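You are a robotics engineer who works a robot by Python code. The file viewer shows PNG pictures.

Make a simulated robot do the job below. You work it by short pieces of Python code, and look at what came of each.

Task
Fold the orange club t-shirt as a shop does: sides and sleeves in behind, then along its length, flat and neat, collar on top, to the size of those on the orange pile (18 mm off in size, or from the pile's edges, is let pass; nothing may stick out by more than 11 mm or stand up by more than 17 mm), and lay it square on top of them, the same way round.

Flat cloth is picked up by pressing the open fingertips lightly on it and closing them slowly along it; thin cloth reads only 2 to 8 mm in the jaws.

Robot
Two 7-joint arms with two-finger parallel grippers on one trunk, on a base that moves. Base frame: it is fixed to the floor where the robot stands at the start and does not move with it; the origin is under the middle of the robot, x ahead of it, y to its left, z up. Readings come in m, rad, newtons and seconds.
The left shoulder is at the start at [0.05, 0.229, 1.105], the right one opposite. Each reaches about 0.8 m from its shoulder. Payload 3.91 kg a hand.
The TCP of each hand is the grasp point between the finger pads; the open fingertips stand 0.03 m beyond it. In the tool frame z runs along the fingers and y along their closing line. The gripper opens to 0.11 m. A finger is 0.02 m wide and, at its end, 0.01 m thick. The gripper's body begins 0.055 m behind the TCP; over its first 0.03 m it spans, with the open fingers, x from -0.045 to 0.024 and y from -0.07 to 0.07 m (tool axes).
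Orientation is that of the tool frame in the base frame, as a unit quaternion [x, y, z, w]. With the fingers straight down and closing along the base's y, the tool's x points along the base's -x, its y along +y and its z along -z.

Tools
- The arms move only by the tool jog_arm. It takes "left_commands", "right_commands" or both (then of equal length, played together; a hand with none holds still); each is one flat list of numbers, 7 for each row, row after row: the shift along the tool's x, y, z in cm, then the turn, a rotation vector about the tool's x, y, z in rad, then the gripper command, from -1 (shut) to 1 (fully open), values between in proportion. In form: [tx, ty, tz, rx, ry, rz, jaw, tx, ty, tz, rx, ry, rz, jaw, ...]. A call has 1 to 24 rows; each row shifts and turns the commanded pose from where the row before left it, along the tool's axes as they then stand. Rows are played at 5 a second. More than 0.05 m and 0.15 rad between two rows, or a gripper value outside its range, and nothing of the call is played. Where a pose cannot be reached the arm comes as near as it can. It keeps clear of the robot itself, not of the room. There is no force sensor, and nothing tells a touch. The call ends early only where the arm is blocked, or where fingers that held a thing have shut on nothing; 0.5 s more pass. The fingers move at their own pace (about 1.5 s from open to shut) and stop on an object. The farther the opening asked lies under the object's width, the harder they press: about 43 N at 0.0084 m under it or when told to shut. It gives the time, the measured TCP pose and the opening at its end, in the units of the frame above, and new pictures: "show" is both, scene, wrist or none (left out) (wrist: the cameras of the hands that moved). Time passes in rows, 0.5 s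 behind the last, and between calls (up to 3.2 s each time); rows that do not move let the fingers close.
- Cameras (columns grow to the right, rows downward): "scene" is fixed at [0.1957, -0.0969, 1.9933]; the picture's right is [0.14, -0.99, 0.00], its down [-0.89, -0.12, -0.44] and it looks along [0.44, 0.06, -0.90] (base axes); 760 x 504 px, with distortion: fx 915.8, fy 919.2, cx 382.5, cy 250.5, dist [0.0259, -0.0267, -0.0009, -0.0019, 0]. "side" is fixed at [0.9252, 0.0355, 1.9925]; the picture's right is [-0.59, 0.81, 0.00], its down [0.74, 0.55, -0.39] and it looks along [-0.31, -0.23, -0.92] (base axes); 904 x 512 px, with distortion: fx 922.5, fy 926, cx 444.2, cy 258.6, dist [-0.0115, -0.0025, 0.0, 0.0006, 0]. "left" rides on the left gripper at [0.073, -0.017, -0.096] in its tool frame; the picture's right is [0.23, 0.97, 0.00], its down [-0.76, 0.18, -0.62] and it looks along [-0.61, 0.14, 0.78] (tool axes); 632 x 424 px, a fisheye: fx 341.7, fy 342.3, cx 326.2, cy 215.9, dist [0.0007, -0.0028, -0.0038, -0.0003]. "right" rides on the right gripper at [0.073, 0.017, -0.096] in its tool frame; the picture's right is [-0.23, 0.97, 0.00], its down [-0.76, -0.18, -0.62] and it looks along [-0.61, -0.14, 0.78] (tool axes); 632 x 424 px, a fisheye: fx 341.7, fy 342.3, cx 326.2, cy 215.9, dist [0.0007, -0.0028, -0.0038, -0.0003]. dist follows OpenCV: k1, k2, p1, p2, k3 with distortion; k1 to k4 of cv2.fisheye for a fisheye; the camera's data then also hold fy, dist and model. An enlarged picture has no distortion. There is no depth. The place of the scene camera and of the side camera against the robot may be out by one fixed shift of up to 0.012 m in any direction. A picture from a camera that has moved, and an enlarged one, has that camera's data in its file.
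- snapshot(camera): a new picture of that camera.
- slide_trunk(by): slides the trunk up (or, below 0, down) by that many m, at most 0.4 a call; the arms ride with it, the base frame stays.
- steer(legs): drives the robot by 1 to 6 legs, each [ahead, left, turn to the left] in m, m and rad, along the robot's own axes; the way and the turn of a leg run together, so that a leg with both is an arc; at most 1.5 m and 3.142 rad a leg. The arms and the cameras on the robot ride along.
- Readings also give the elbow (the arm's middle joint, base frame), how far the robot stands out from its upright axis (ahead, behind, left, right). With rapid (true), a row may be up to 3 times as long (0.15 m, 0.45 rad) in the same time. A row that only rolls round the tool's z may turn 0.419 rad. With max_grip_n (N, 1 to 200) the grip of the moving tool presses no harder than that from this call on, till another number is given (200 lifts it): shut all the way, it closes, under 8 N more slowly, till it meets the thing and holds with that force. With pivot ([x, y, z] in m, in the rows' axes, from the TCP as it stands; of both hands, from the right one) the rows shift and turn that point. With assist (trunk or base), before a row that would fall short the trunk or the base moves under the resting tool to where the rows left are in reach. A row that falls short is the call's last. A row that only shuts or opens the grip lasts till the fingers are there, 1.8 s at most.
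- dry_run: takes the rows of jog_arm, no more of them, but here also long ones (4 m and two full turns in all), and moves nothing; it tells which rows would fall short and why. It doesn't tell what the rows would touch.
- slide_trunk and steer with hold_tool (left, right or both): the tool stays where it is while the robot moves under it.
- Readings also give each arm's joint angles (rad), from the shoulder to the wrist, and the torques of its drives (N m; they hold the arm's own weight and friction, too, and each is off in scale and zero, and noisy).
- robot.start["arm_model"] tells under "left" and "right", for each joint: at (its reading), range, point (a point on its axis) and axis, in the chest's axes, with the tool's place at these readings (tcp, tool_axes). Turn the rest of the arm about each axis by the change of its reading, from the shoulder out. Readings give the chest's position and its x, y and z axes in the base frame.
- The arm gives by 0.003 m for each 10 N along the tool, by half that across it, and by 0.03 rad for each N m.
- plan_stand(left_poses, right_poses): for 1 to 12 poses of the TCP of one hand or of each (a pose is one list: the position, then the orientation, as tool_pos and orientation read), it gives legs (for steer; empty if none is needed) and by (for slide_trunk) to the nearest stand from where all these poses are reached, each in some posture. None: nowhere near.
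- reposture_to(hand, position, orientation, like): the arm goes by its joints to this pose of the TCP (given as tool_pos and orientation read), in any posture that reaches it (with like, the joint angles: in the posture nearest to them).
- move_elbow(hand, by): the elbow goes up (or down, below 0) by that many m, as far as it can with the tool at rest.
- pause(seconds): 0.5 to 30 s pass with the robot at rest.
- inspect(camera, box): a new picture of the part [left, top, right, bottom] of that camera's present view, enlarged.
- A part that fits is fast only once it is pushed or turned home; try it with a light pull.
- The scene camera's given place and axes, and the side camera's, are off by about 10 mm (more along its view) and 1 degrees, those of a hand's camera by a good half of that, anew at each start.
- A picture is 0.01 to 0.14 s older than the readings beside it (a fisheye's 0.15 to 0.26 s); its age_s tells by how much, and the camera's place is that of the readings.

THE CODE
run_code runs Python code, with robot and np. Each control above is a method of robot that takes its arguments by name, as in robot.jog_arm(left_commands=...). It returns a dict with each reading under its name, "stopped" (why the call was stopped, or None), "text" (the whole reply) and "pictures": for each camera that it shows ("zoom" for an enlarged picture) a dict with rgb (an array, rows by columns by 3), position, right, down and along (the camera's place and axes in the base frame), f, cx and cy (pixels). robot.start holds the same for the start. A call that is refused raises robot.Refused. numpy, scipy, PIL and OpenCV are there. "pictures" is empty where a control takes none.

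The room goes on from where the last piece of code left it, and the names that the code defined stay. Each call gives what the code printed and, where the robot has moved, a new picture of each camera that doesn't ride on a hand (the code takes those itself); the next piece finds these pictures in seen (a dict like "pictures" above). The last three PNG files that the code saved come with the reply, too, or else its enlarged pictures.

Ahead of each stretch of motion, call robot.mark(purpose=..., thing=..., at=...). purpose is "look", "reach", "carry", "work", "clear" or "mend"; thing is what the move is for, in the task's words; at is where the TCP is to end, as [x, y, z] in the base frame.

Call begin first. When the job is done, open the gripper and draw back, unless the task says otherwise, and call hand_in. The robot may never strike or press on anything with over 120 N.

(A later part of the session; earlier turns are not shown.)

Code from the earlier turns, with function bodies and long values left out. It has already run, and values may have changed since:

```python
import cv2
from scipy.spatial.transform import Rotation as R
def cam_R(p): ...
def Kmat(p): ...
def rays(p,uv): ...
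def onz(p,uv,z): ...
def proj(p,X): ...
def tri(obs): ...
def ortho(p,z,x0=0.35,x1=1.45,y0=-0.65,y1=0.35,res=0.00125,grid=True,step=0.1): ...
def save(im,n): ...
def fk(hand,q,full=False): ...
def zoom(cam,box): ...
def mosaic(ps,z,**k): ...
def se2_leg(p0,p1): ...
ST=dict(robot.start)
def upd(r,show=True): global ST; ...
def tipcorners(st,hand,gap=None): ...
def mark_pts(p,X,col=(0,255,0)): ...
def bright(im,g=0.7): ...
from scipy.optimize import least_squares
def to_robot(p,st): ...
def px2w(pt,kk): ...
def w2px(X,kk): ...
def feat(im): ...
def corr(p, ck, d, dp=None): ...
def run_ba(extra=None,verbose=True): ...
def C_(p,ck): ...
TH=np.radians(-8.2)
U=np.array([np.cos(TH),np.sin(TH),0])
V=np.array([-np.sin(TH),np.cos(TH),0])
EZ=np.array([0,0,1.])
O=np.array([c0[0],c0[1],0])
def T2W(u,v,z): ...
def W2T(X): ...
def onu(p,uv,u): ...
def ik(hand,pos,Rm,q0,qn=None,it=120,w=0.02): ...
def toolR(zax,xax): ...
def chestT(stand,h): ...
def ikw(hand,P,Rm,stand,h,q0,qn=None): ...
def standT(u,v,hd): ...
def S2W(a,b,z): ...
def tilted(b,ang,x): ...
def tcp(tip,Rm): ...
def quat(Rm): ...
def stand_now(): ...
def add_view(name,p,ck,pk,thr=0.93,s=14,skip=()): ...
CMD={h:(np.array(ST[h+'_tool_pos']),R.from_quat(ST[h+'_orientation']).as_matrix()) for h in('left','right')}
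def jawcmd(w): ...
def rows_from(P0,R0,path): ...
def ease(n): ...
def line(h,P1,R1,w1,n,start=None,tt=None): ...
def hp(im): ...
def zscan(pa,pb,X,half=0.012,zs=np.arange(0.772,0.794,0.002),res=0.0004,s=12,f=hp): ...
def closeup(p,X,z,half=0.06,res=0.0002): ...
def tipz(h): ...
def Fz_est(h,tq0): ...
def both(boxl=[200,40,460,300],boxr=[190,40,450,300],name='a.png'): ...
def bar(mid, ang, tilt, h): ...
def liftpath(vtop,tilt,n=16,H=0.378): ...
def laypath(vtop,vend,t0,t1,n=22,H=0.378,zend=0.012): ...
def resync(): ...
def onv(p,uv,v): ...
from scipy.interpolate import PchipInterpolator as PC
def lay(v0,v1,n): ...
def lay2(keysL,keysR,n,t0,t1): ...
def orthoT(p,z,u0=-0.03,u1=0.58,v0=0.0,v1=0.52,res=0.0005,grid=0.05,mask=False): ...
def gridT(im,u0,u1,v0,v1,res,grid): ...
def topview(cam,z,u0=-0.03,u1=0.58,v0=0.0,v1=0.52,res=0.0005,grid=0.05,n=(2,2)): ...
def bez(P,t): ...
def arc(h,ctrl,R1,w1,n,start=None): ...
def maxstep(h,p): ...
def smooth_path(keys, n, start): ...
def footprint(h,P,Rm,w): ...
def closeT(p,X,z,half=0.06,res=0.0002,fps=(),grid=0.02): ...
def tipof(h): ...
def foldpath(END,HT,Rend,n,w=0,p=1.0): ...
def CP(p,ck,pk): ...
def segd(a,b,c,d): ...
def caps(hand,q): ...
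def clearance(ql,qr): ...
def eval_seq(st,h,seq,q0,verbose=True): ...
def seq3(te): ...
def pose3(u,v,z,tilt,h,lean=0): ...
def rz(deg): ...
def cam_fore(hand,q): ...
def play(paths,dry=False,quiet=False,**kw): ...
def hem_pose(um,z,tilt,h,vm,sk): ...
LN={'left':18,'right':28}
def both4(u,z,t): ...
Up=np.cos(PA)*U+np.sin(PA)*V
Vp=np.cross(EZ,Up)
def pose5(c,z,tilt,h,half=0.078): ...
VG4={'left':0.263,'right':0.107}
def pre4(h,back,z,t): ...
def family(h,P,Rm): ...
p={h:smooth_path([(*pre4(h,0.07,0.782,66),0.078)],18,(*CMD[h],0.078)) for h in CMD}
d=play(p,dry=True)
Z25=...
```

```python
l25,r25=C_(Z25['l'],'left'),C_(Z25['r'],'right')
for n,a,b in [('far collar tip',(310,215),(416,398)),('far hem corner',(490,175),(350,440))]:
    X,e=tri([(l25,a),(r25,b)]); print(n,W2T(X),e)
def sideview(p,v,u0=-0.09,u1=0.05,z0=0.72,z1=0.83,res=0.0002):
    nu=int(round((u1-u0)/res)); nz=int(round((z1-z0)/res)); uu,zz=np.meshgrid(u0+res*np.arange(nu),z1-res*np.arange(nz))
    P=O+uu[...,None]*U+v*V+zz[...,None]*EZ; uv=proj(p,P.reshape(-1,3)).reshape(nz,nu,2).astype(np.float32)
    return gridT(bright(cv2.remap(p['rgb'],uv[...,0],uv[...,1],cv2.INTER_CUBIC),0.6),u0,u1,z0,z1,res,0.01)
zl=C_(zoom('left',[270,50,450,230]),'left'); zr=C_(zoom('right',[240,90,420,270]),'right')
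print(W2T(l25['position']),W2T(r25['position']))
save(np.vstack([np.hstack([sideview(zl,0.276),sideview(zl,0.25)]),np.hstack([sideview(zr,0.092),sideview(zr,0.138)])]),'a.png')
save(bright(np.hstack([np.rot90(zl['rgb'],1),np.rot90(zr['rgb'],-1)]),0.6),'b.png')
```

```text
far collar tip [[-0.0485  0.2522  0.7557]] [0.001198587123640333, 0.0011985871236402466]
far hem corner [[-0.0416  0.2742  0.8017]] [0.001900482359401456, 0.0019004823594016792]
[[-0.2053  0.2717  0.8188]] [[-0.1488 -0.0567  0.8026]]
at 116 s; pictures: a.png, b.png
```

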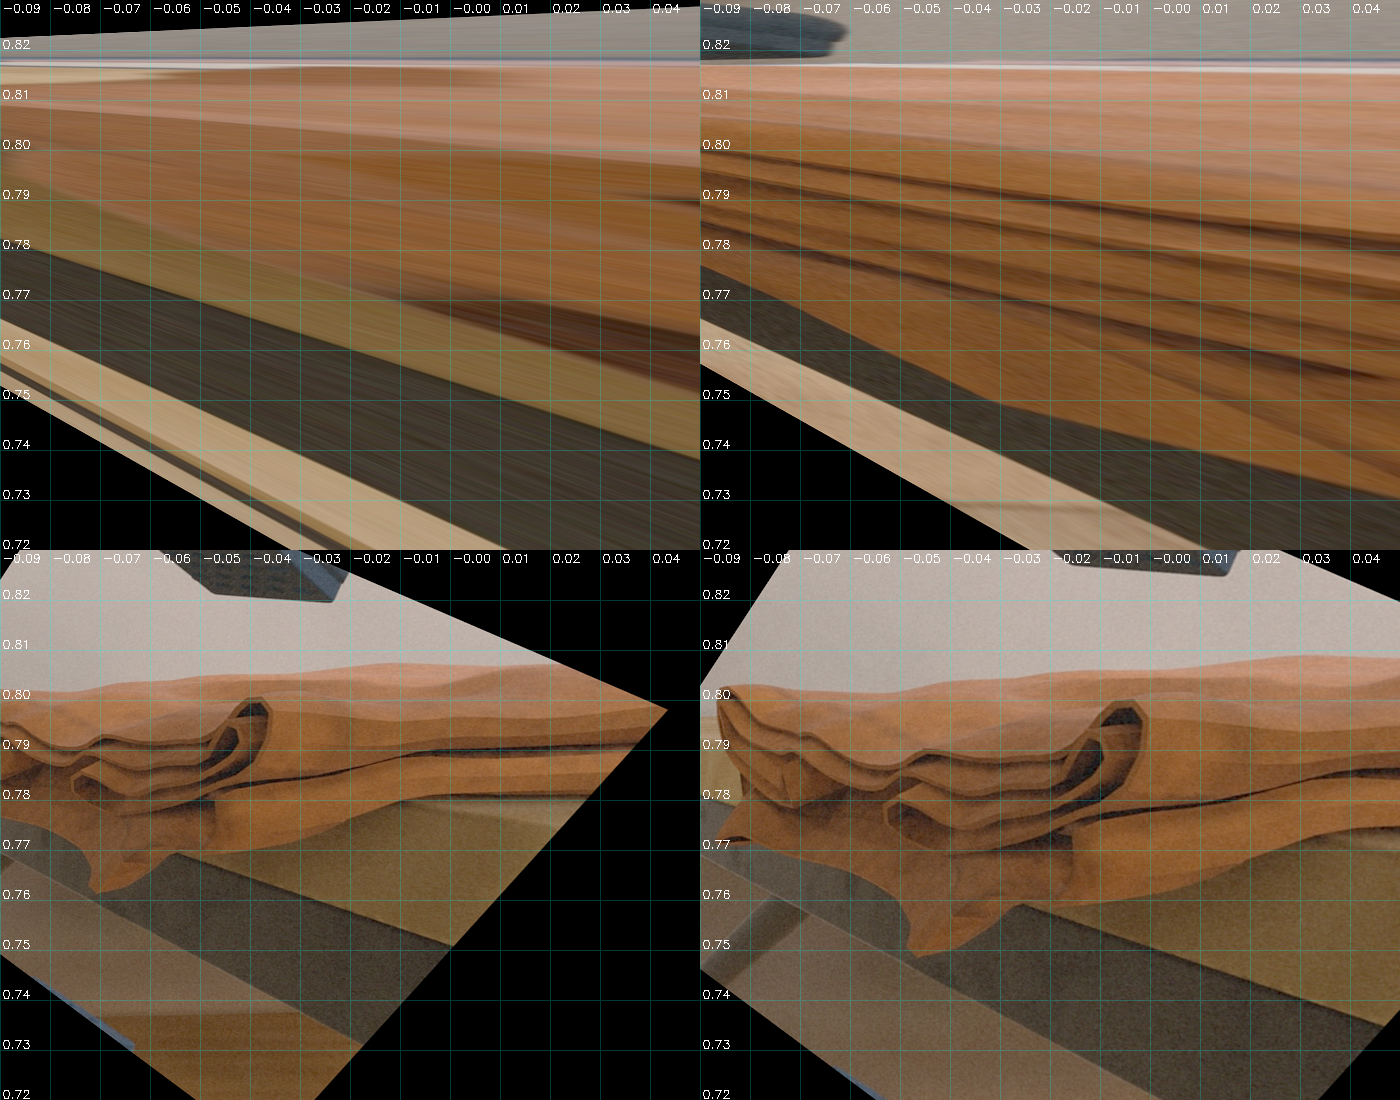

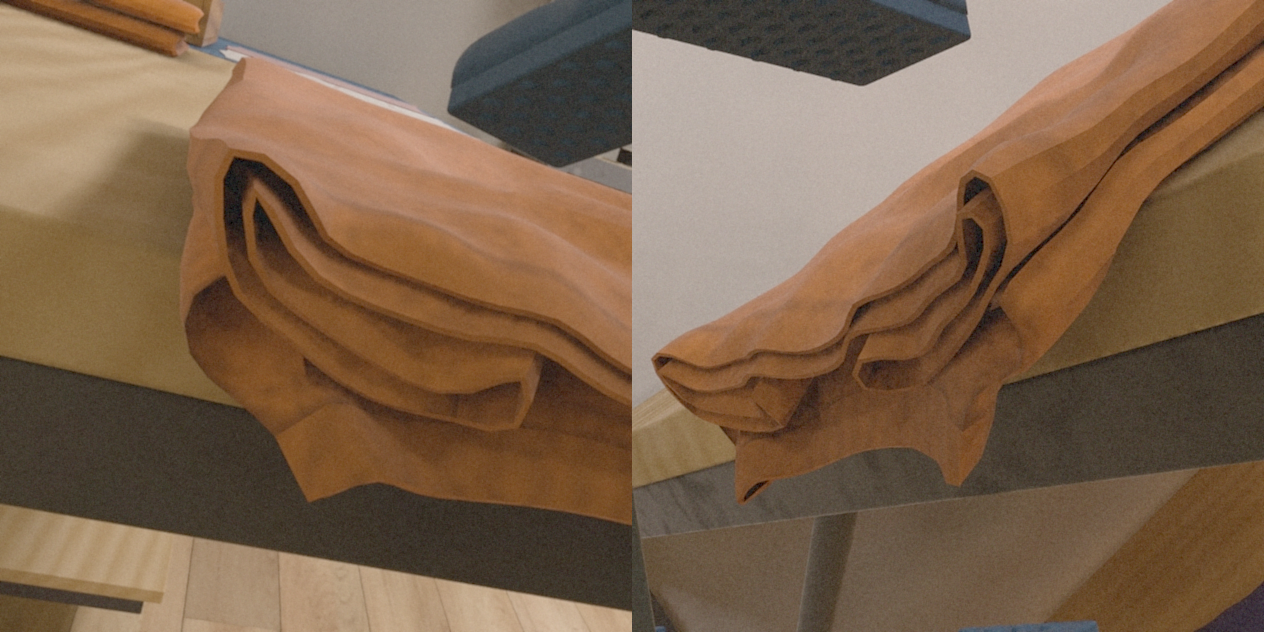

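```python
VG4={'left':0.266,'right':0.114}; UG4={'left':-0.012,'right':-0.014}
def pre4(h,back,z,t):
    P,Rm=pose3(UG4[h],VG4[h],z,t,h,LN[h]); d=Rm[:,2].copy(); d[2]=0; d/=np.linalg.norm(d); return P-back*d,Rm
p={h:smooth_path([(*pre4(h,0.04,0.776,71),0.09),(*pre4(h,0.0,0.777,73),0.09)],8,(*CMD[h],0.078)) for h in CMD}
d=play(p,dry=True)
if 'every row' in d['text']:
    robot.mark(purpose='reach',thing='orange club t-shirt',at=list(p['left'][-1][0]))
    r=play(p)
    Z26=both([170,40,500,330],[140,40,470,330],'a.png')
    save(bright(zoom('side',[400,120,600,280])['rgb']),'b.png')
```

```text
every row is in reach
left pos [0.407, -0.1955, 0.7855] err mm [ 0.6 -0.6  0.2] rot [ 0.003 -0.001  0.   ] gap 0.0907 tq [7.75, -0.53, 2.19, 5.12, -0.34, 0.02, -0.28]
right pos [0.3846, -0.3514, 0.7848] err mm [ 0.7 -1.2  0.1] rot [-0.004 -0.    -0.002] gap 0.0883 tq [9.99, -2.43, 3.85, 1.61, -0.66, -0.6, 0.06]
chest z 1.1935 qL [0.028, 0.408, -0.585, 1.607, -0.74, -0.271, -0.513] qR [1.009, -0.068, -2.29, 1.47, -0.096, -1.81, 0.895]
at 118 s; pictures: scene, side, a.png, b.png
```

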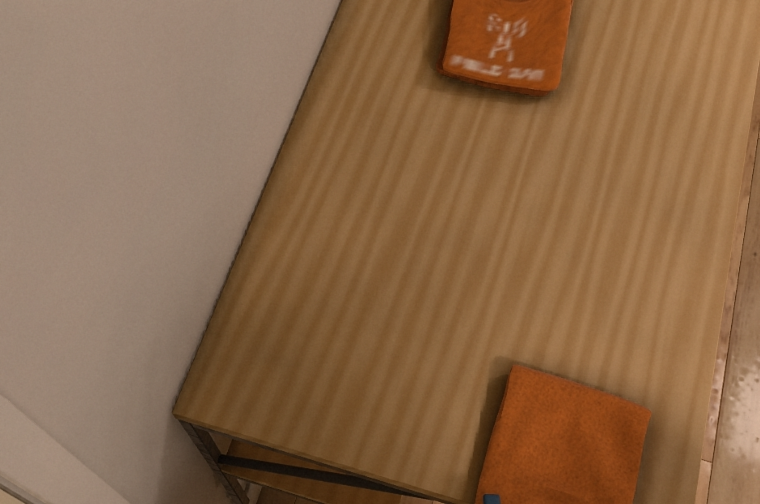

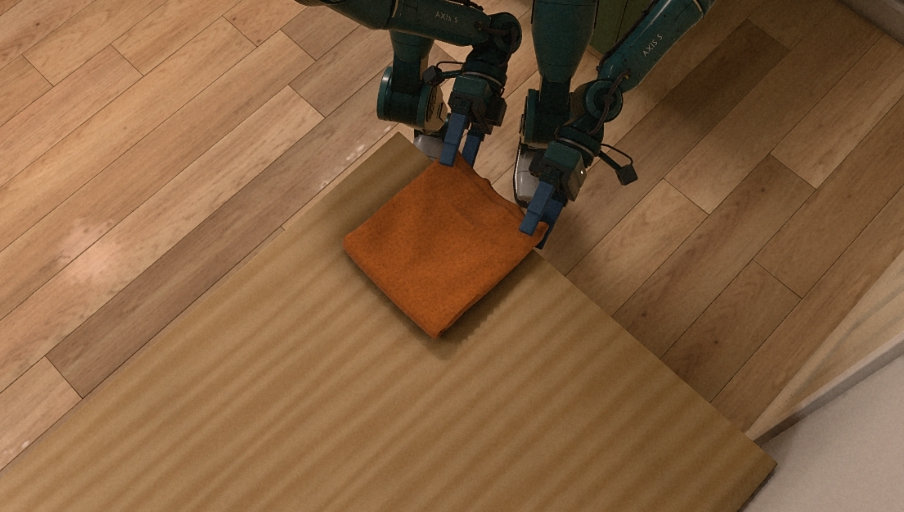

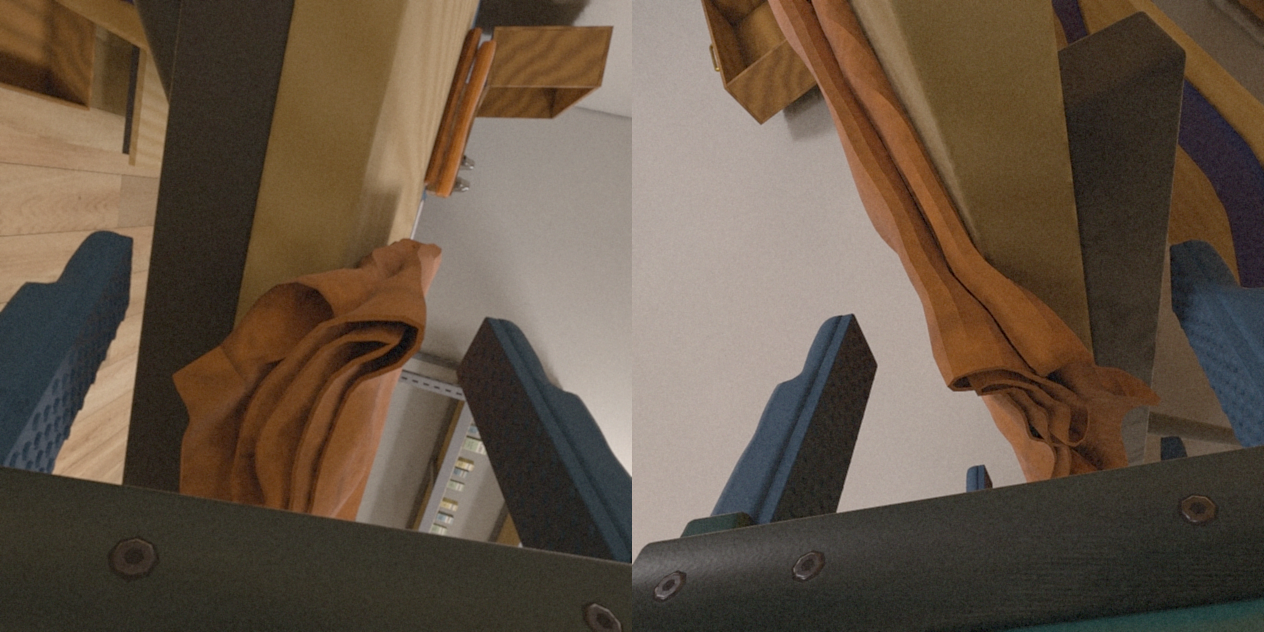

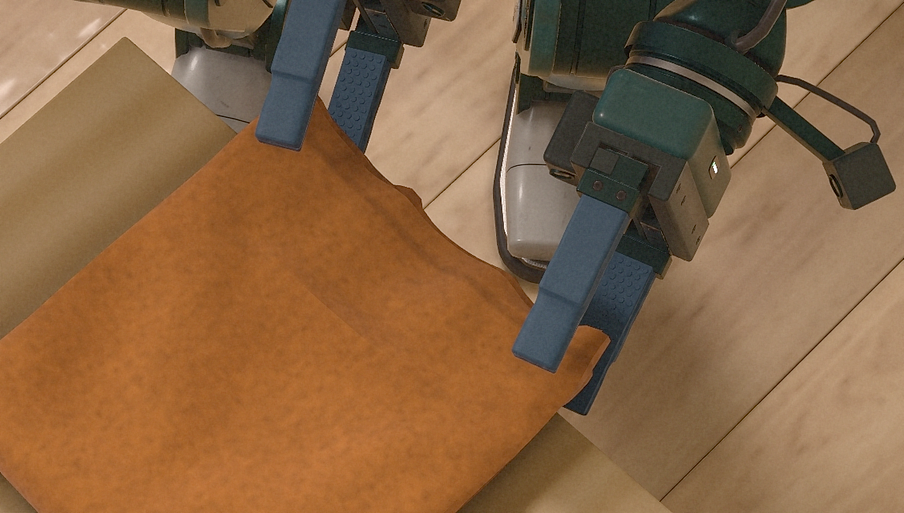

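```python
zs=C_(zoom('side',[400,120,600,280]),'side')
for h,px in (('left',[(513,351),(555,372)]),('right',[(256,139),(299,151)])):
    P=np.array(ST[h+'_tool_pos']); Rm=R.from_quat(ST[h+'_orientation']).as_matrix(); fp=footprint(h,P,Rm,ST[h+'_finger_gap']); up=max(fp,key=lambda f:f[:,2].mean())
    told=up[:2].mean(0); print(h,'told pad edge',W2T(told),'seen',W2T(onz(zs,px,told[2]).mean(0)))
print('edge',W2T(onz(zs,[(560,415),(660,497),(128,38),(235,131)],0.779)))
```

```text
left told pad edge [[0.0019 0.265  0.8206]] seen [[0.0009 0.2635 0.8206]]
right told pad edge [[-0.0002  0.1126  0.8193]] seen [[0.003  0.1126 0.8193]]
edge [[-0.0039  0.2786  0.779 ]
 [-0.0059  0.3353  0.779 ]
 [-0.0033  0.0092  0.779 ]
 [-0.0036  0.0786  0.779 ]]
at 118 s; pictures: 335_zoom.png
```

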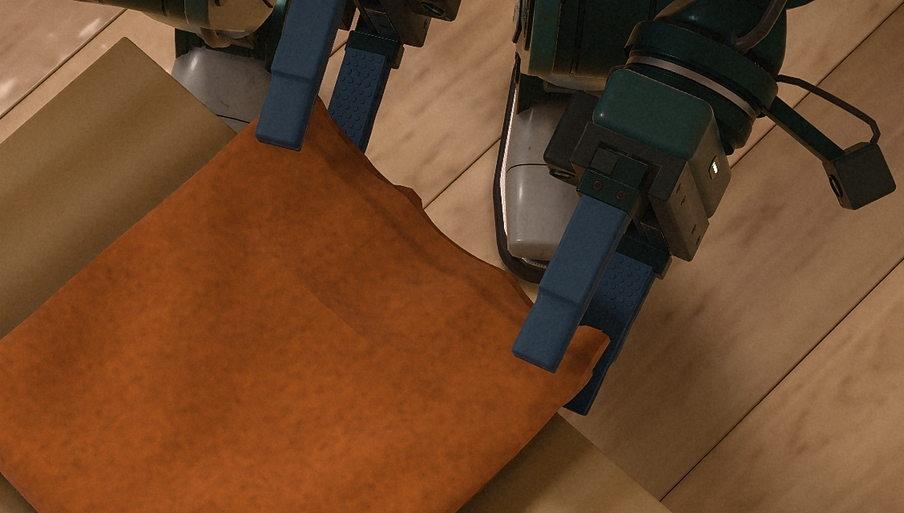

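```python
UG4['left']=-0.0105
ws=list(np.linspace(0.09,0,12)[1:])+[0,0]; zs_=list(0.777+0.012*ease(11))+[0.789]*2
p={h:[(*pre4(h,0,z,73),w) for w,z in zip(ws,zs_)] for h in CMD}
robot.mark(purpose='reach',thing='orange club t-shirt',at=list(p['left'][-1][0]))
r=play(p,max_grip_n=16)
Z27=both([170,40,500,330],[140,40,470,330],'a.png'); ST27=dict(ST)
kw=dict(res=0.0004,u0=-0.08,u1=0.24,v0=0.06,v1=0.30,n=(1,1))
save(np.vstack([topview('side',0.795,**kw),topview('scene',0.795,**kw)]),'b.png')
```

```text
left pos [0.409, -0.1961, 0.7982] err mm [ 1.1 -0.9  0.9] rot [ 0.003 -0.001  0.   ] gap 0.007 tq [6.08, 0.01, 1.77, 3.61, -0.24, -0.15, -0.34]
right pos [0.3843, -0.3511, 0.797] err mm [ 0.4 -0.9  0.3] rot [-0.003 -0.003 -0.004] gap 0.0076 tq [9.6, -2.56, 4.14, 2.37, -0.67, -0.55, 0.01]
chest z 1.193 qL [0.054, 0.445, -0.623, 1.651, -0.686, -0.319, -0.527] qR [0.944, 0.007, -2.155, 1.513, -0.237, -1.815, 0.761]
at 125 s; pictures: scene, side, a.png, b.png
```

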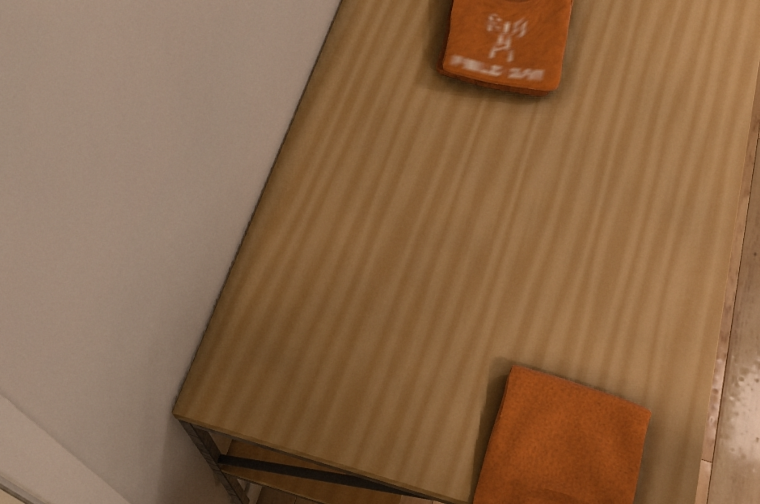

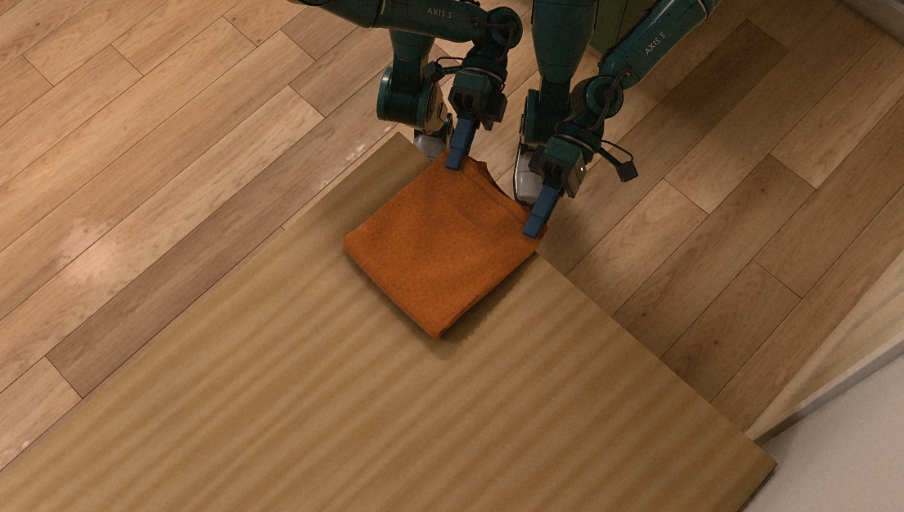

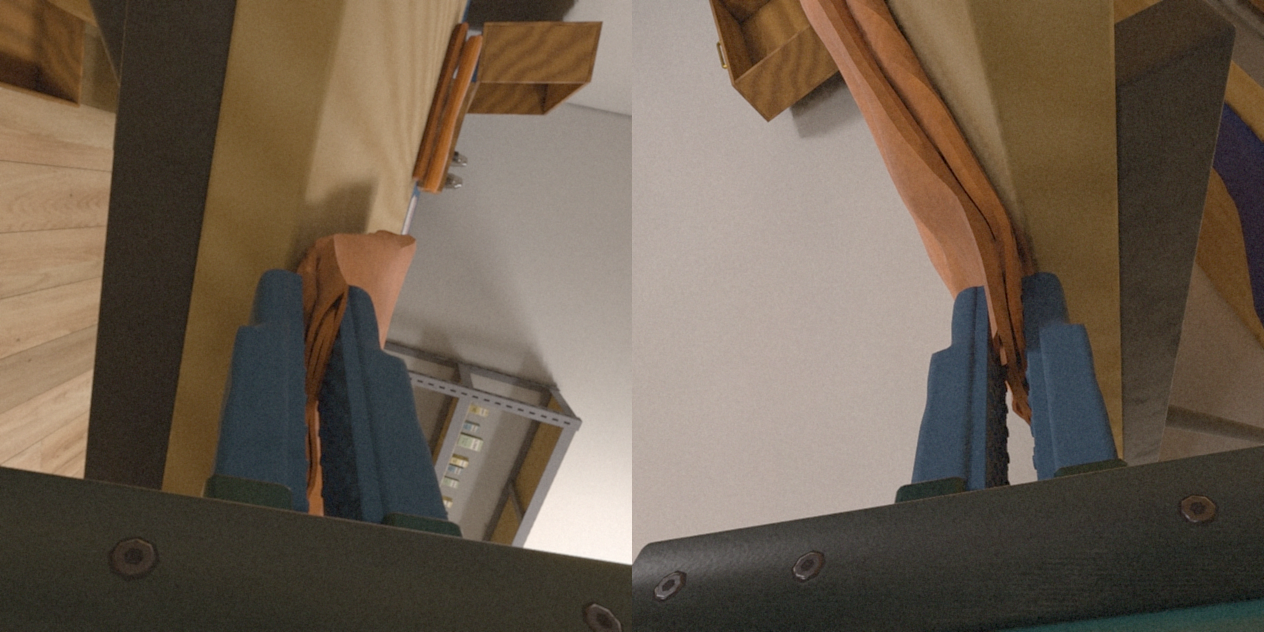

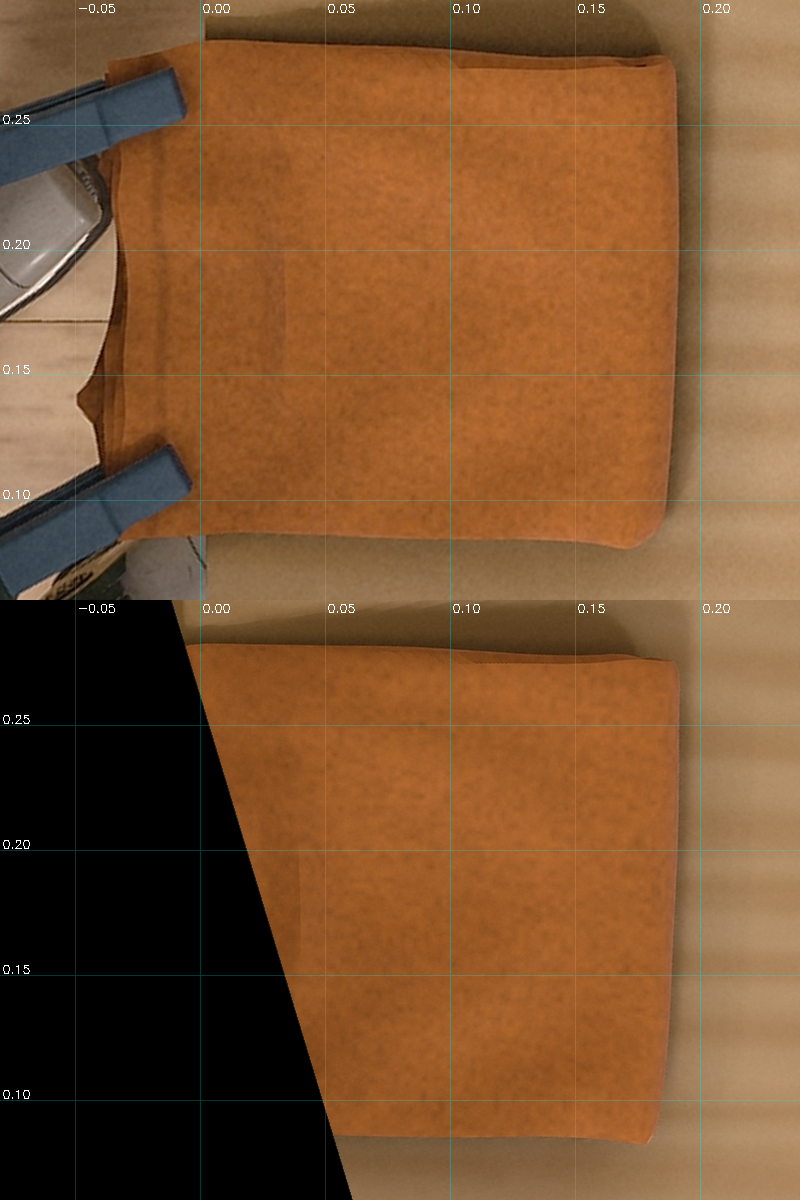

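```python
zp=C_(zoom('left',[380,40,450,150]),'left'); print(W2T(zp['position']))
def frontview(p,u,v0=0.28,v1=0.54,z0=0.76,z1=0.86,res=0.00025):
    nu=int(round((v1-v0)/res)); nz=int(round((z1-z0)/res)); vv,zz=np.meshgrid(v0+res*np.arange(nu),z1-res*np.arange(nz))
    P=O+u*U+vv[...,None]*V+zz[...,None]*EZ; uv=proj(p,P.reshape(-1,3)).reshape(nz,nu,2).astype(np.float32)
    return gridT(bright(cv2.remap(p['rgb'],uv[...,0],uv[...,1],cv2.INTER_CUBIC),0.6),v0,v1,z0,z1,res,0.02)
save(frontview(zp,0.632),'a.png')
HALF=0.076
def pose5(c,z,tilt,h,ang=3.9):
    a=np.radians(ang); up=np.cos(a)*U+np.sin(a)*V; vp=np.cross(EZ,up); x=vp if h=='left' else -vp
    # keep each hand's yaw against the hands' line as it was at the grasp
    Rm=tilted(up,tilt,x); Rm=R.from_rotvec(Rm[:,1]*np.radians(LN[h])*(1 if h=='left' else -1)).as_matrix()@Rm
    return tcp(c+x*HALF+EZ*z,Rm),Rm
C5=T2W(0.625,0.405,0)+Vp*0.005
seq5=[{h:pose5(C5+Up*s,z,t,h) for h in VG4} for s,z,t in ((0.0,1.05,-15),(0.10,0.935,-25),(0.2015,0.828,-35),(0.245,0.865,-32))]
qs0={'left':np.array([1.3,0.5,-1.0,1.4,1.0,-1.75,-2.2]),'right':np.array([1.4,-0.1,-1.3,1.4,1.0,-1.5,1.2])}
for (u,v,hd,hh) in ((0.88,-0.145,-8,1.194),(0.90,-0.145,-4,1.194),(0.86,-0.145,-14,1.194),(0.90,-0.145,-10,1.194)):
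    print(u,v,hd,hh); eval_seq(standT(u,v,hd),hh,seq5,qs0)
```

```text
[[-0.146   0.2969  0.8096]]
0.88 -0.145 -8 1.194
 l [ 1.43  0.76 -1.15  1.42  0.99 -1.81 -2.47] e0.000 r [ 1.63 -0.38 -1.47  0.99  1.15 -1.3   1.41] e0.116 [0.006 0.144]
 l [ 1.28  0.42 -1.29  1.21  0.75 -1.77 -2.32] e0.000 r [ 1.14 -0.1  -1.37  1.45  0.74 -1.21  1.41] e0.000 [0.007 0.158]
 l [ 1.19 -0.22 -1.29  0.27  0.45 -1.48 -2.41] e0.004 r [ 0.79  0.23 -1.23  1.53  0.7  -0.88  1.13] e0.000 [0.025 0.154]
 l [ 1.24 -0.27 -1.19  0.3   0.4  -1.55 -2.41] e0.014 r [ 0.77  0.3  -1.09  1.66  0.74 -1.05  1.04] e0.000 [0.022 0.153]
0.9 -0.145 -4 1.194
 l [ 1.44  0.68 -1.16  1.33  0.98 -1.78 -2.54] e0.000 r [ 1.62 -0.38 -1.46  0.96  1.13 -1.32  1.43] e0.109 [0.002 0.144]
 l [ 1.28  0.35 -1.28  1.14  0.72 -1.73 -2.39] e0.000 r [ 1.14 -0.08 -1.36  1.45  0.71 -1.23  1.46] e0.000 [0.003 0.161]
 l [ 1.18 -0.24 -1.33  0.3   0.46 -1.47 -2.43] e0.013 r [ 0.78  0.25 -1.23  1.57  0.64 -0.89  1.22] e0.000 [0.021 0.151]
 l [ 1.24 -0.27 -1.24  0.3   0.44 -1.53 -2.43] e0.032 r [ 0.76  0.33 -1.09  1.7   0.69 -1.06  1.13] e0.000 [0.021 0.151]
0.86 -0.145 -14 1.194
 l [ 1.4   0.89 -1.13  1.53  1.02 -1.85 -2.4 ] e0.000 r [ 1.65 -0.38 -1.49  1.01  1.2  -1.26  1.38] e0.150 [0.011 0.144]
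 l [ 1.27  0.55 -1.29  1.32  0.79 -1.8  -2.24] e0.000 r [ 1.15 -0.16 -1.4   1.41  0.79 -1.17  1.33] e0.000 [0.014 0.151]
 l [ 1.16 -0.04 -1.32  0.51  0.51 -1.6  -2.31] e0.000 r [ 0.8   0.15 -1.24  1.46  0.78 -0.86  1.01] e0.000 [0.027 0.155]
 l [ 1.24 -0.19 -1.2   0.32  0.45 -1.58 -2.37] e0.000 r [ 0.78  0.22 -1.09  1.58  0.8  -1.05  0.92] e0.000 [0.024 0.166]
0.9 -0.145 -10 1.194
 l [ 1.4   0.86 -1.12  1.46  1.   -1.81 -2.5 ] e0.000 r [ 1.67 -0.38 -1.5   0.91  1.21 -1.26  1.4 ] e0.194 [0.009 0.144]
 l [ 1.25  0.53 -1.27  1.3   0.75 -1.77 -2.32] e0.000 r [ 1.17 -0.2  -1.41  1.34  0.77 -1.17  1.4 ] e0.000 [0.006 0.149]
 l [ 1.15 -0.02 -1.31  0.56  0.48 -1.59 -2.35] e0.000 r [ 0.81  0.13 -1.27  1.46  0.69 -0.87  1.14] e0.000 [0.025 0.151]
 l [ 1.22 -0.14 -1.21  0.45  0.45 -1.6  -2.39] e0.000 r [ 0.79  0.2  -1.12  1.6   0.72 -1.05  1.04] e0.000 [0.02  0.162]
at 125 s; pictures: a.png
```

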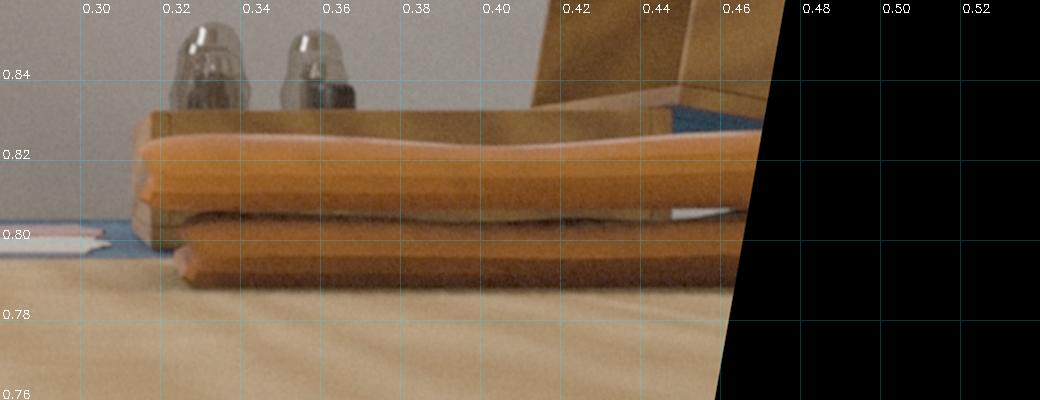

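```python
seq5=[{h:pose5(C5+Up*s,z,t,h) for h in VG4} for s,z,t in ((0.02,1.04,-34),(0.11,0.93,-33),(0.2015,0.83,-32),(0.235,0.865,-30))]
def swivel_margin(h,P,Rm,st,hh):
    # best lower margin of joint 2 over the elbow's circle, and the wrist's distance from the shoulder
    c,Rz=chestT(st,hh); W=Rz.T@(P-0.19*Rm[:,2]-c); sg=1 if h=='left' else -1; S=np.array([0.05,0.229*sg,0]); d=W-S; L=np.linalg.norm(d)
    if L>0.611: return L,-9
    a=(0.3106**2-0.3007**2+L*L)/(2*L); r=np.sqrt(max(0.3106**2-a*a,0)); n=d/L
    return L,np.arcsin(np.clip((a*n[1]*sg+r*np.sqrt(1-n[1]**2))/0.3106,-1,1))
res=[]
for v in (-0.15,-0.135,-0.12):
  best=[]
  for u in np.arange(0.72,0.98,0.01):
    for hd in range(-30,16,3):
      for hh in (1.08,1.13,1.19):
        st=standT(u,v,hd); m=[swivel_margin(h,*k[h],st,hh) for k in seq5 for h in k]; m=np.array(m)
        best.append((min((0.607-m[:,0].max())*8,m[:,1].min()+0.33),u,hd,hh,m[:,0].max(),m[:,1].min()))
  best.sort(reverse=True); print(v,np.round(best[:3],3).tolist(),np.round([b for b in best if b[3]>1.18][0],3))
```

```text
-0.15 [[0.035, 0.8, -18.0, 1.08, 0.603, -0.274], [0.034, 0.78, -21.0, 1.08, 0.603, -0.274], [0.033, 0.82, -15.0, 1.08, 0.603, -0.276]] [ -0.001   0.78  -24.      1.19    0.607  -0.331]
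-0.135 [[0.082, 0.81, -15.0, 1.08, 0.597, -0.226], [0.081, 0.76, -24.0, 1.13, 0.597, -0.248], [0.081, 0.83, -12.0, 1.08, 0.597, -0.23]] [  0.046   0.79  -21.      1.19    0.601  -0.281]
-0.12 [[0.133, 0.73, -27.0, 1.08, 0.589, -0.197], [0.132, 0.75, -24.0, 1.08, 0.588, -0.198], [0.13, 0.82, -12.0, 1.08, 0.591, -0.185]] [  0.091   0.8   -18.      1.19    0.596  -0.239]
at 125 s; pictures: none, as the robot has not moved
```

```python
HALF=0.0752
stD=standT(0.80,-0.12,-18); stC=np.array(ST['robot x, y, heading'])
def D2C(X):
    dth=stC[2]-stD[2]; Rz=R.from_euler('z',dth).as_matrix(); return Rz@(X-np.r_[stD[:2],0])+np.r_[stC[:2],0],np.degrees(dth)
cC,dth=D2C(C5+Up*0.005); print(W2T(cC),dth)
K=[(T2W(-0.012,0.19,0),0.83,63,-1.6),(T2W(0.018,0.193,0),0.925,40,-1.6),(T2W(0.025,0.208,0),1.015,14,-4),(0.5*(T2W(0.04,0.2,0)+cC),1.062,-11,-18),(cC,1.068,-33,4.6+dth)]
def rigid_path(K,k0,n):
    K=[k0]+K; X=np.array([[*k[0][:2],k[1],k[2],k[3]] for k in K])
    ds=np.linalg.norm(np.diff(X[:,:3],axis=0),axis=1)+0.25*np.radians(np.hypot(np.diff(X[:,3]),np.diff(X[:,4])))+1e-5; s=np.r_[0,np.cumsum(ds)]; f=PC(s/s[-1],X)
    t=np.arange(1,n+1)/n; tt=np.clip(0.65*(t*t*(3-2*t))+0.35*t,0,1)
    return {h:[(*pose5(np.r_[x[:2],0],x[2],x[3],h,x[4]),0) for x in f(tt)] for h in CMD}
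k0=(T2W(-0.01225,0.19,0),0.789,73,-1.6)
print([np.round(pose5(k0[0],k0[1],k0[2],h,k0[3])[0]-CMD[h][0],4) for h in CMD])
p=rigid_path(K,k0,24); print([maxstep(h,p[h]) for h in p])
d=play(p,dry=True)
```

```text
[[-0.1864  0.3809  0.    ]] -37.27205408544288
[array([ 0.0002, -0.0009,  0.    ]), array([-0.0002,  0.0009,  0.    ])]
[(np.float64(2.914565464742076), np.float64(0.12531325453902853)), (np.float64(3.697505816691358), np.float64(0.12531325453902856))]
every row is in reach
at 125 s; pictures: scene, side
```

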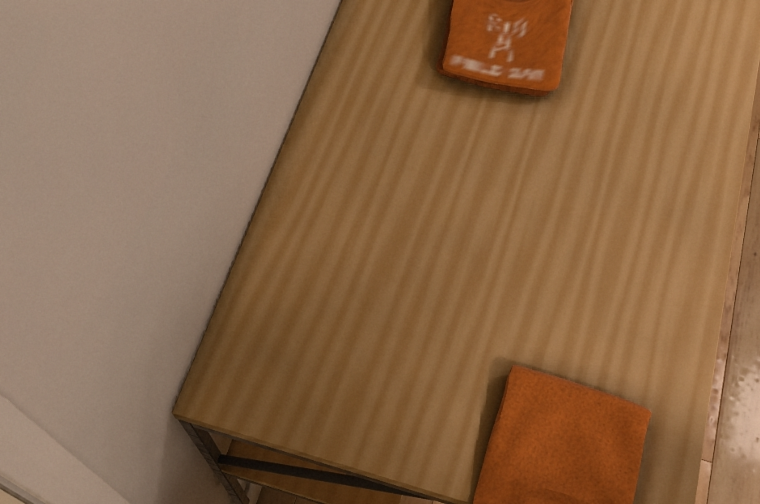

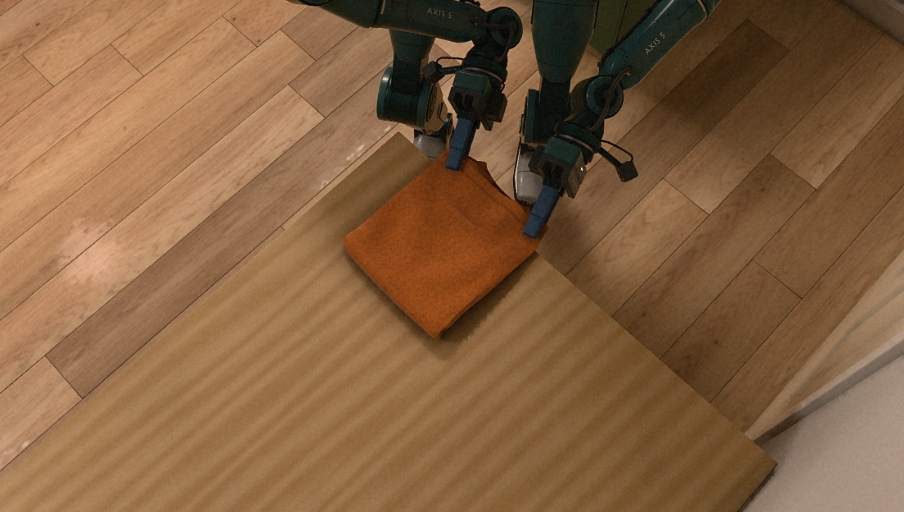

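```python
lay5=[(D2C(C5+Up*s)[0],z,t,4.6+dth) for s,z,t in ((0.02,1.04,-33),(0.11,0.93,-33),(0.16,0.875,-32),(0.2015,0.83,-32),(0.235,0.865,-30))]
pp={h:p[h][1::2]+[(*pose5(c,z,t,h,a),0) for c,z,t,a in lay5] for h in p}
d=play(pp,dry=True)
if 'every row' in d['text']:
    P1=rigid_path(K,k0,32)
    robot.mark(purpose='carry',thing='orange club t-shirt',at=list(pose5(C5+Up*0.2015,0.83,-32,'left',4.6)[0]))
    r=play(rigid_path(K[:2]+[(T2W(0.025,0.208,0),1.025,12,-4)],k0,20))
    Z28={c:robot.snapshot(camera=c)['pictures'][c] for c in ('left','right')}
    Z28.update(both([130,0,500,330],[130,0,500,330],'a.png'))
    save(bright(zoom('side',[340,60,640,300])['rgb']),'b.png')
```

```text
every row is in reach
left pos [0.472, -0.1881, 1.0529] err mm [ 0.6 -0.7 -0. ] rot [-0.006  0.003  0.   ] gap 0.0067 tq [16.56, -2.53, 3.86, 0.43, -0.42, -0.26, -0.42]
right pos [0.4398, -0.34, 1.052] err mm [ 0.8 -0.8  1.1] rot [-0.003 -0.     0.   ] gap 0.0073 tq [12.47, -0.64, 6.07, 1.31, -0.45, 0.39, 0.11]
chest z 1.194 qL [1.253, 0.346, -0.995, 1.525, 0.841, -1.885, -1.339] qR [1.323, 0.414, -1.227, 1.941, 1.019, -1.55, 0.457]
at 131 s; pictures: scene, side, a.png, b.png
```

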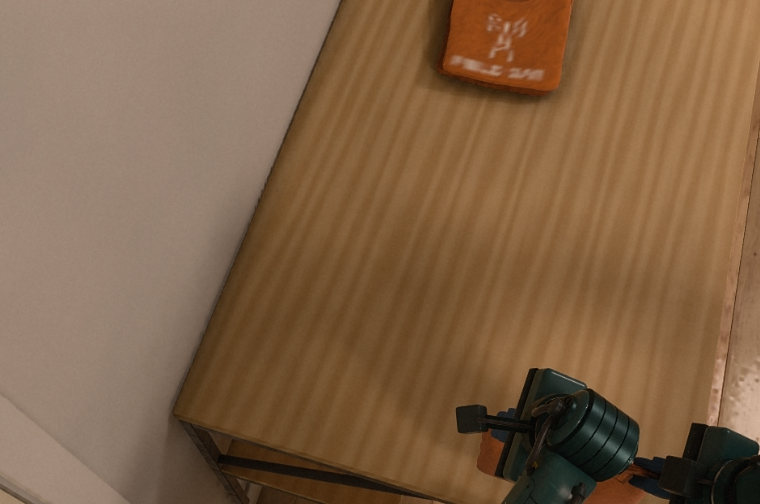

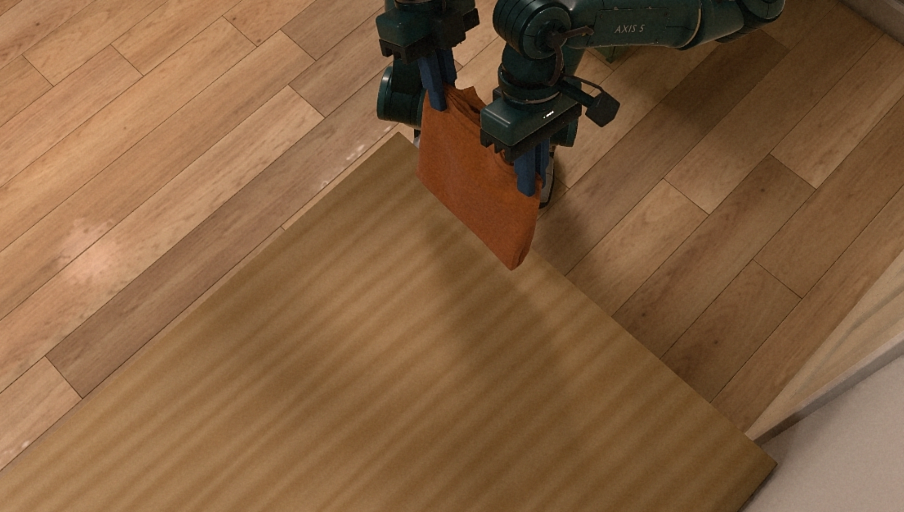

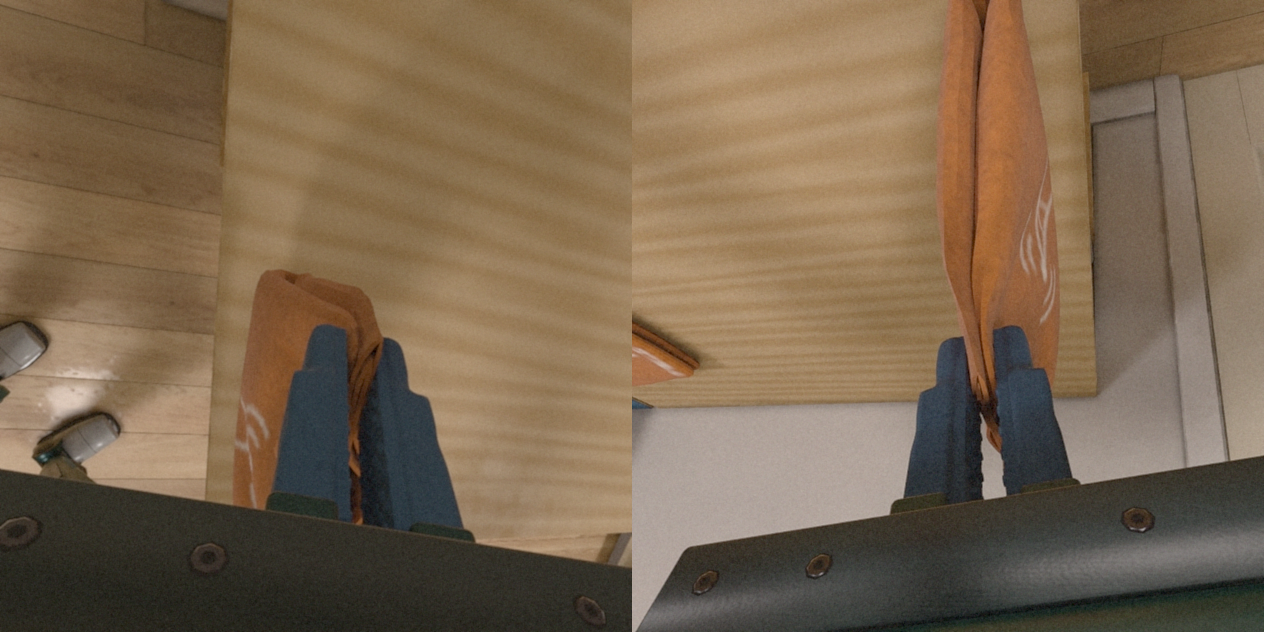

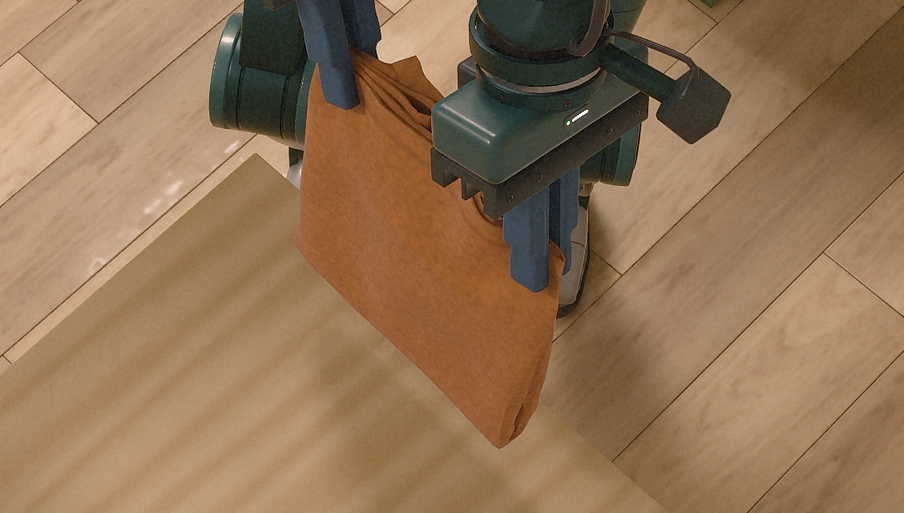

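```python
robot.mark(purpose='carry',thing='orange club t-shirt',at=list(pose5(C5+Up*0.2015,0.83,-32,'left',4.6)[0]))
k28=(T2W(0.025,0.208,0),1.025,12,-4)
p=rigid_path(K[3:],k28,16); print([maxstep(h,p[h]) for h in p])
d=play(p,dry=True)
if 'every row' in d['text']:
    r=play(p)
    if not r['stopped']:
        w1=standT(0.0,-0.29,-25)
        r=upd(robot.steer(legs=[se2_leg(np.array(ST['robot x, y, heading']),w1),se2_leg(w1,stD)]),False); print(r['stopped'],r['robot x, y, heading'],stD,r['text'][-60:]); resync()
        print(W2T(np.array(ST['robot x, y, heading'][:2])),[W2T(tipof(h)) for h in CMD],r['left_finger_gap'],r['right_finger_gap'])
        Z29={c:robot.snapshot(camera=c)['pictures'][c] for c in ('left','right')}; ST29=dict(ST)
        save(bright(np.hstack([Z29['left']['rgb'],Z29['right']['rgb']])),'a.png')
```

```text
[(np.float64(1.8410051571257309), np.float64(0.07708315511446641)), (np.float64(2.4537904054515884), np.float64(0.07708315511446649))]
every row is in reach
left pos [0.334, -0.0129, 1.0918] err mm [ 0.4 -0.7 -0.1] rot [0.001 0.001 0.004] gap 0.0065 tq [14.23, -4.05, 4.44, -2.71, -0.58, -0.88, -0.48]
right pos [0.2318, -0.1295, 1.0901] err mm [ 0.6 -0.7 -0.1] rot [-0.002 -0.     0.001] gap 0.0073 tq [11.34, -3.22, 6.2, 3.06, -0.29, 0.87, 0.12]
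chest z 1.1937 qL [1.934, 0.728, -1.934, 1.593, 1.319, -1.85, -2.08] qR [1.222, -0.318, -1.15, 1.484, 0.855, -1.361, 1.339]
stopped in leg 2: the robot was blocked (the scanner: something stands in the base's way); the commanded pose is now the measured one [1.0256, -0.693, 1.106] [ 1.1835 -0.6883  1.1135]  the base's way); the commanded pose is now the measured one
[[ 0.6443 -0.1472  0.    ]] [array([[0.4789, 0.4599, 1.068 ]]), array([[0.4889, 0.3101, 1.0687]])] 0.0065 0.0073
at 147 s; pictures: scene, side, a.png
```

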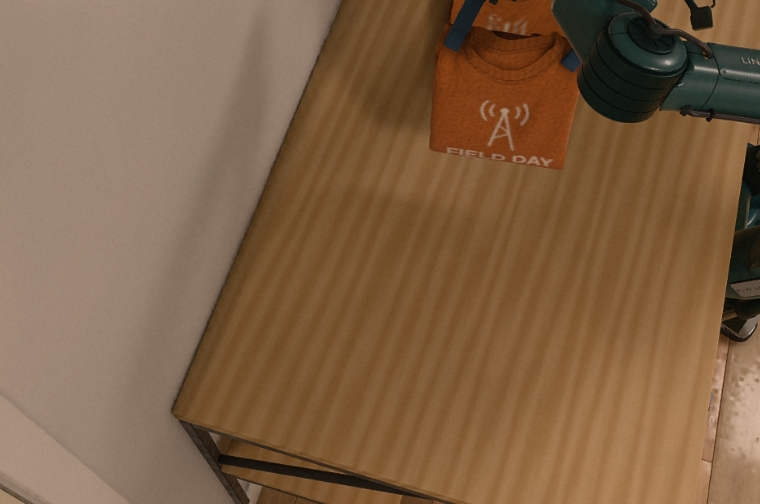

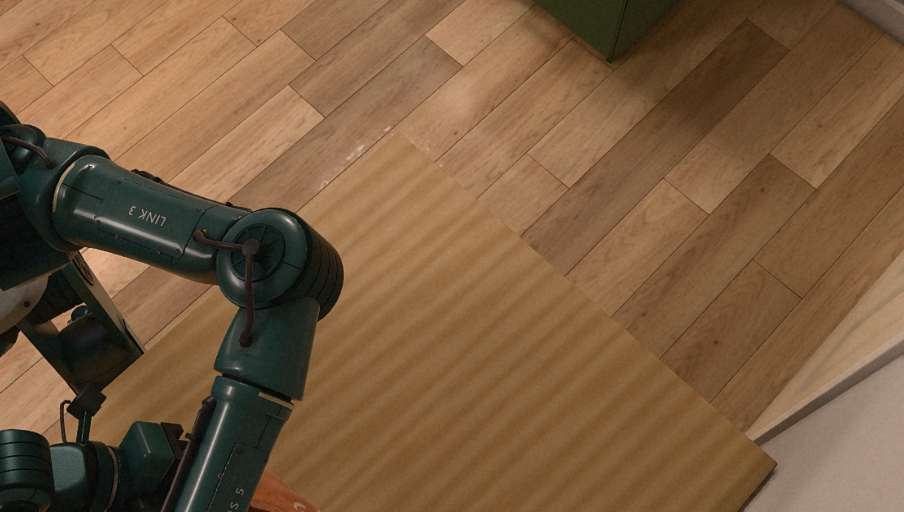

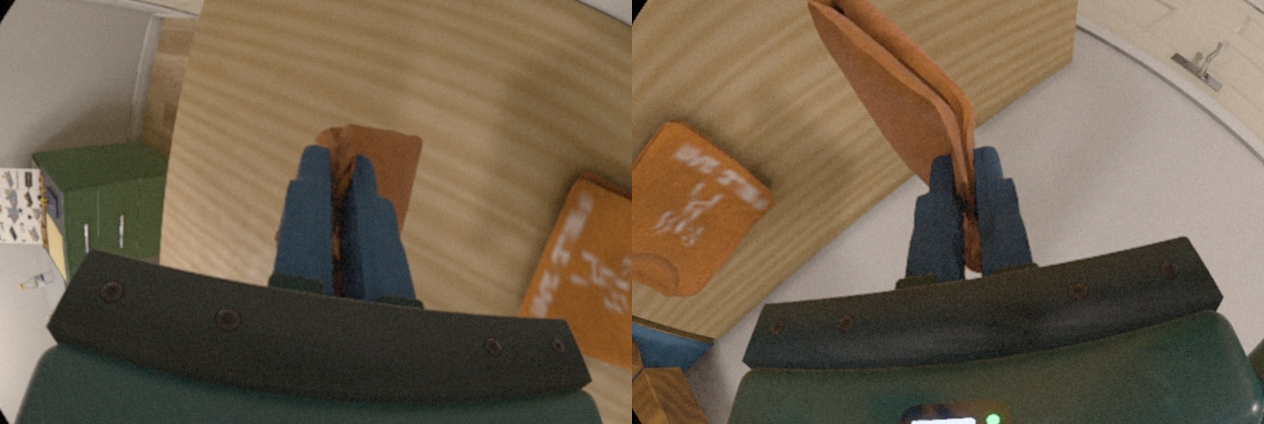

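```python
print(r['text'])
za=zoom('side',[0,220,230,440]); save(bright(za['rgb'],0.55),'a.png')
zb=zoom('scene',[640,110,760,370]); save(bright(zb['rgb'],0.55),'b.png')
save(bright(np.hstack([np.rot90(Z25['left']['rgb'],1),np.rot90(Z25['right']['rgb'],-1)]),0.6),'c.png')
```

```text
clock: 147.5
left_tool_pos: [0.9633, -0.0789, 1.0919]
left_orientation: [0.724, 0.611, -0.083, -0.308]
left_finger_gap: 0.0065
left_joint angles: [1.932, 0.726, -1.934, 1.592, 1.319, -1.85, -2.084]
left_joint torques: [14.75, -3.2, 4.6, -2.93, -0.55, -0.74, -0.27]
left_elbow: [0.7781, -0.252, 1.274]
right_tool_pos: [0.9503, -0.2334, 1.0909]
right_orientation: [-0.582, 0.729, 0.36, -0.018]
right_finger_gap: 0.0073
right_joint angles: [1.223, -0.318, -1.147, 1.484, 0.857, -1.361, 1.34]
right_joint torques: [11.43, -3.12, 5.83, 2.9, -0.22, 0.78, 0.02]
right_elbow: [1.276, -0.4552, 1.103]
trunk travel left (down, up): [-0.414, 0.089]
robot x, y, heading: [1.0256, -0.693, 1.106]
stands out: [0.6, 0.3, 0.49, 0.3]
chest position: [1.0271, -0.6923, 1.1938]
chest axes: [[0.4513, 0.8924, -0.0001], [-0.8924, 0.4513, 0.0], [0.0, 0.0001, 1.0]]
stopped in leg 2: the robot was blocked (the scanner: something stands in the base's way); the commanded pose is now the measured one
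at 147 s; pictures: a.png, b.png, c.png
```

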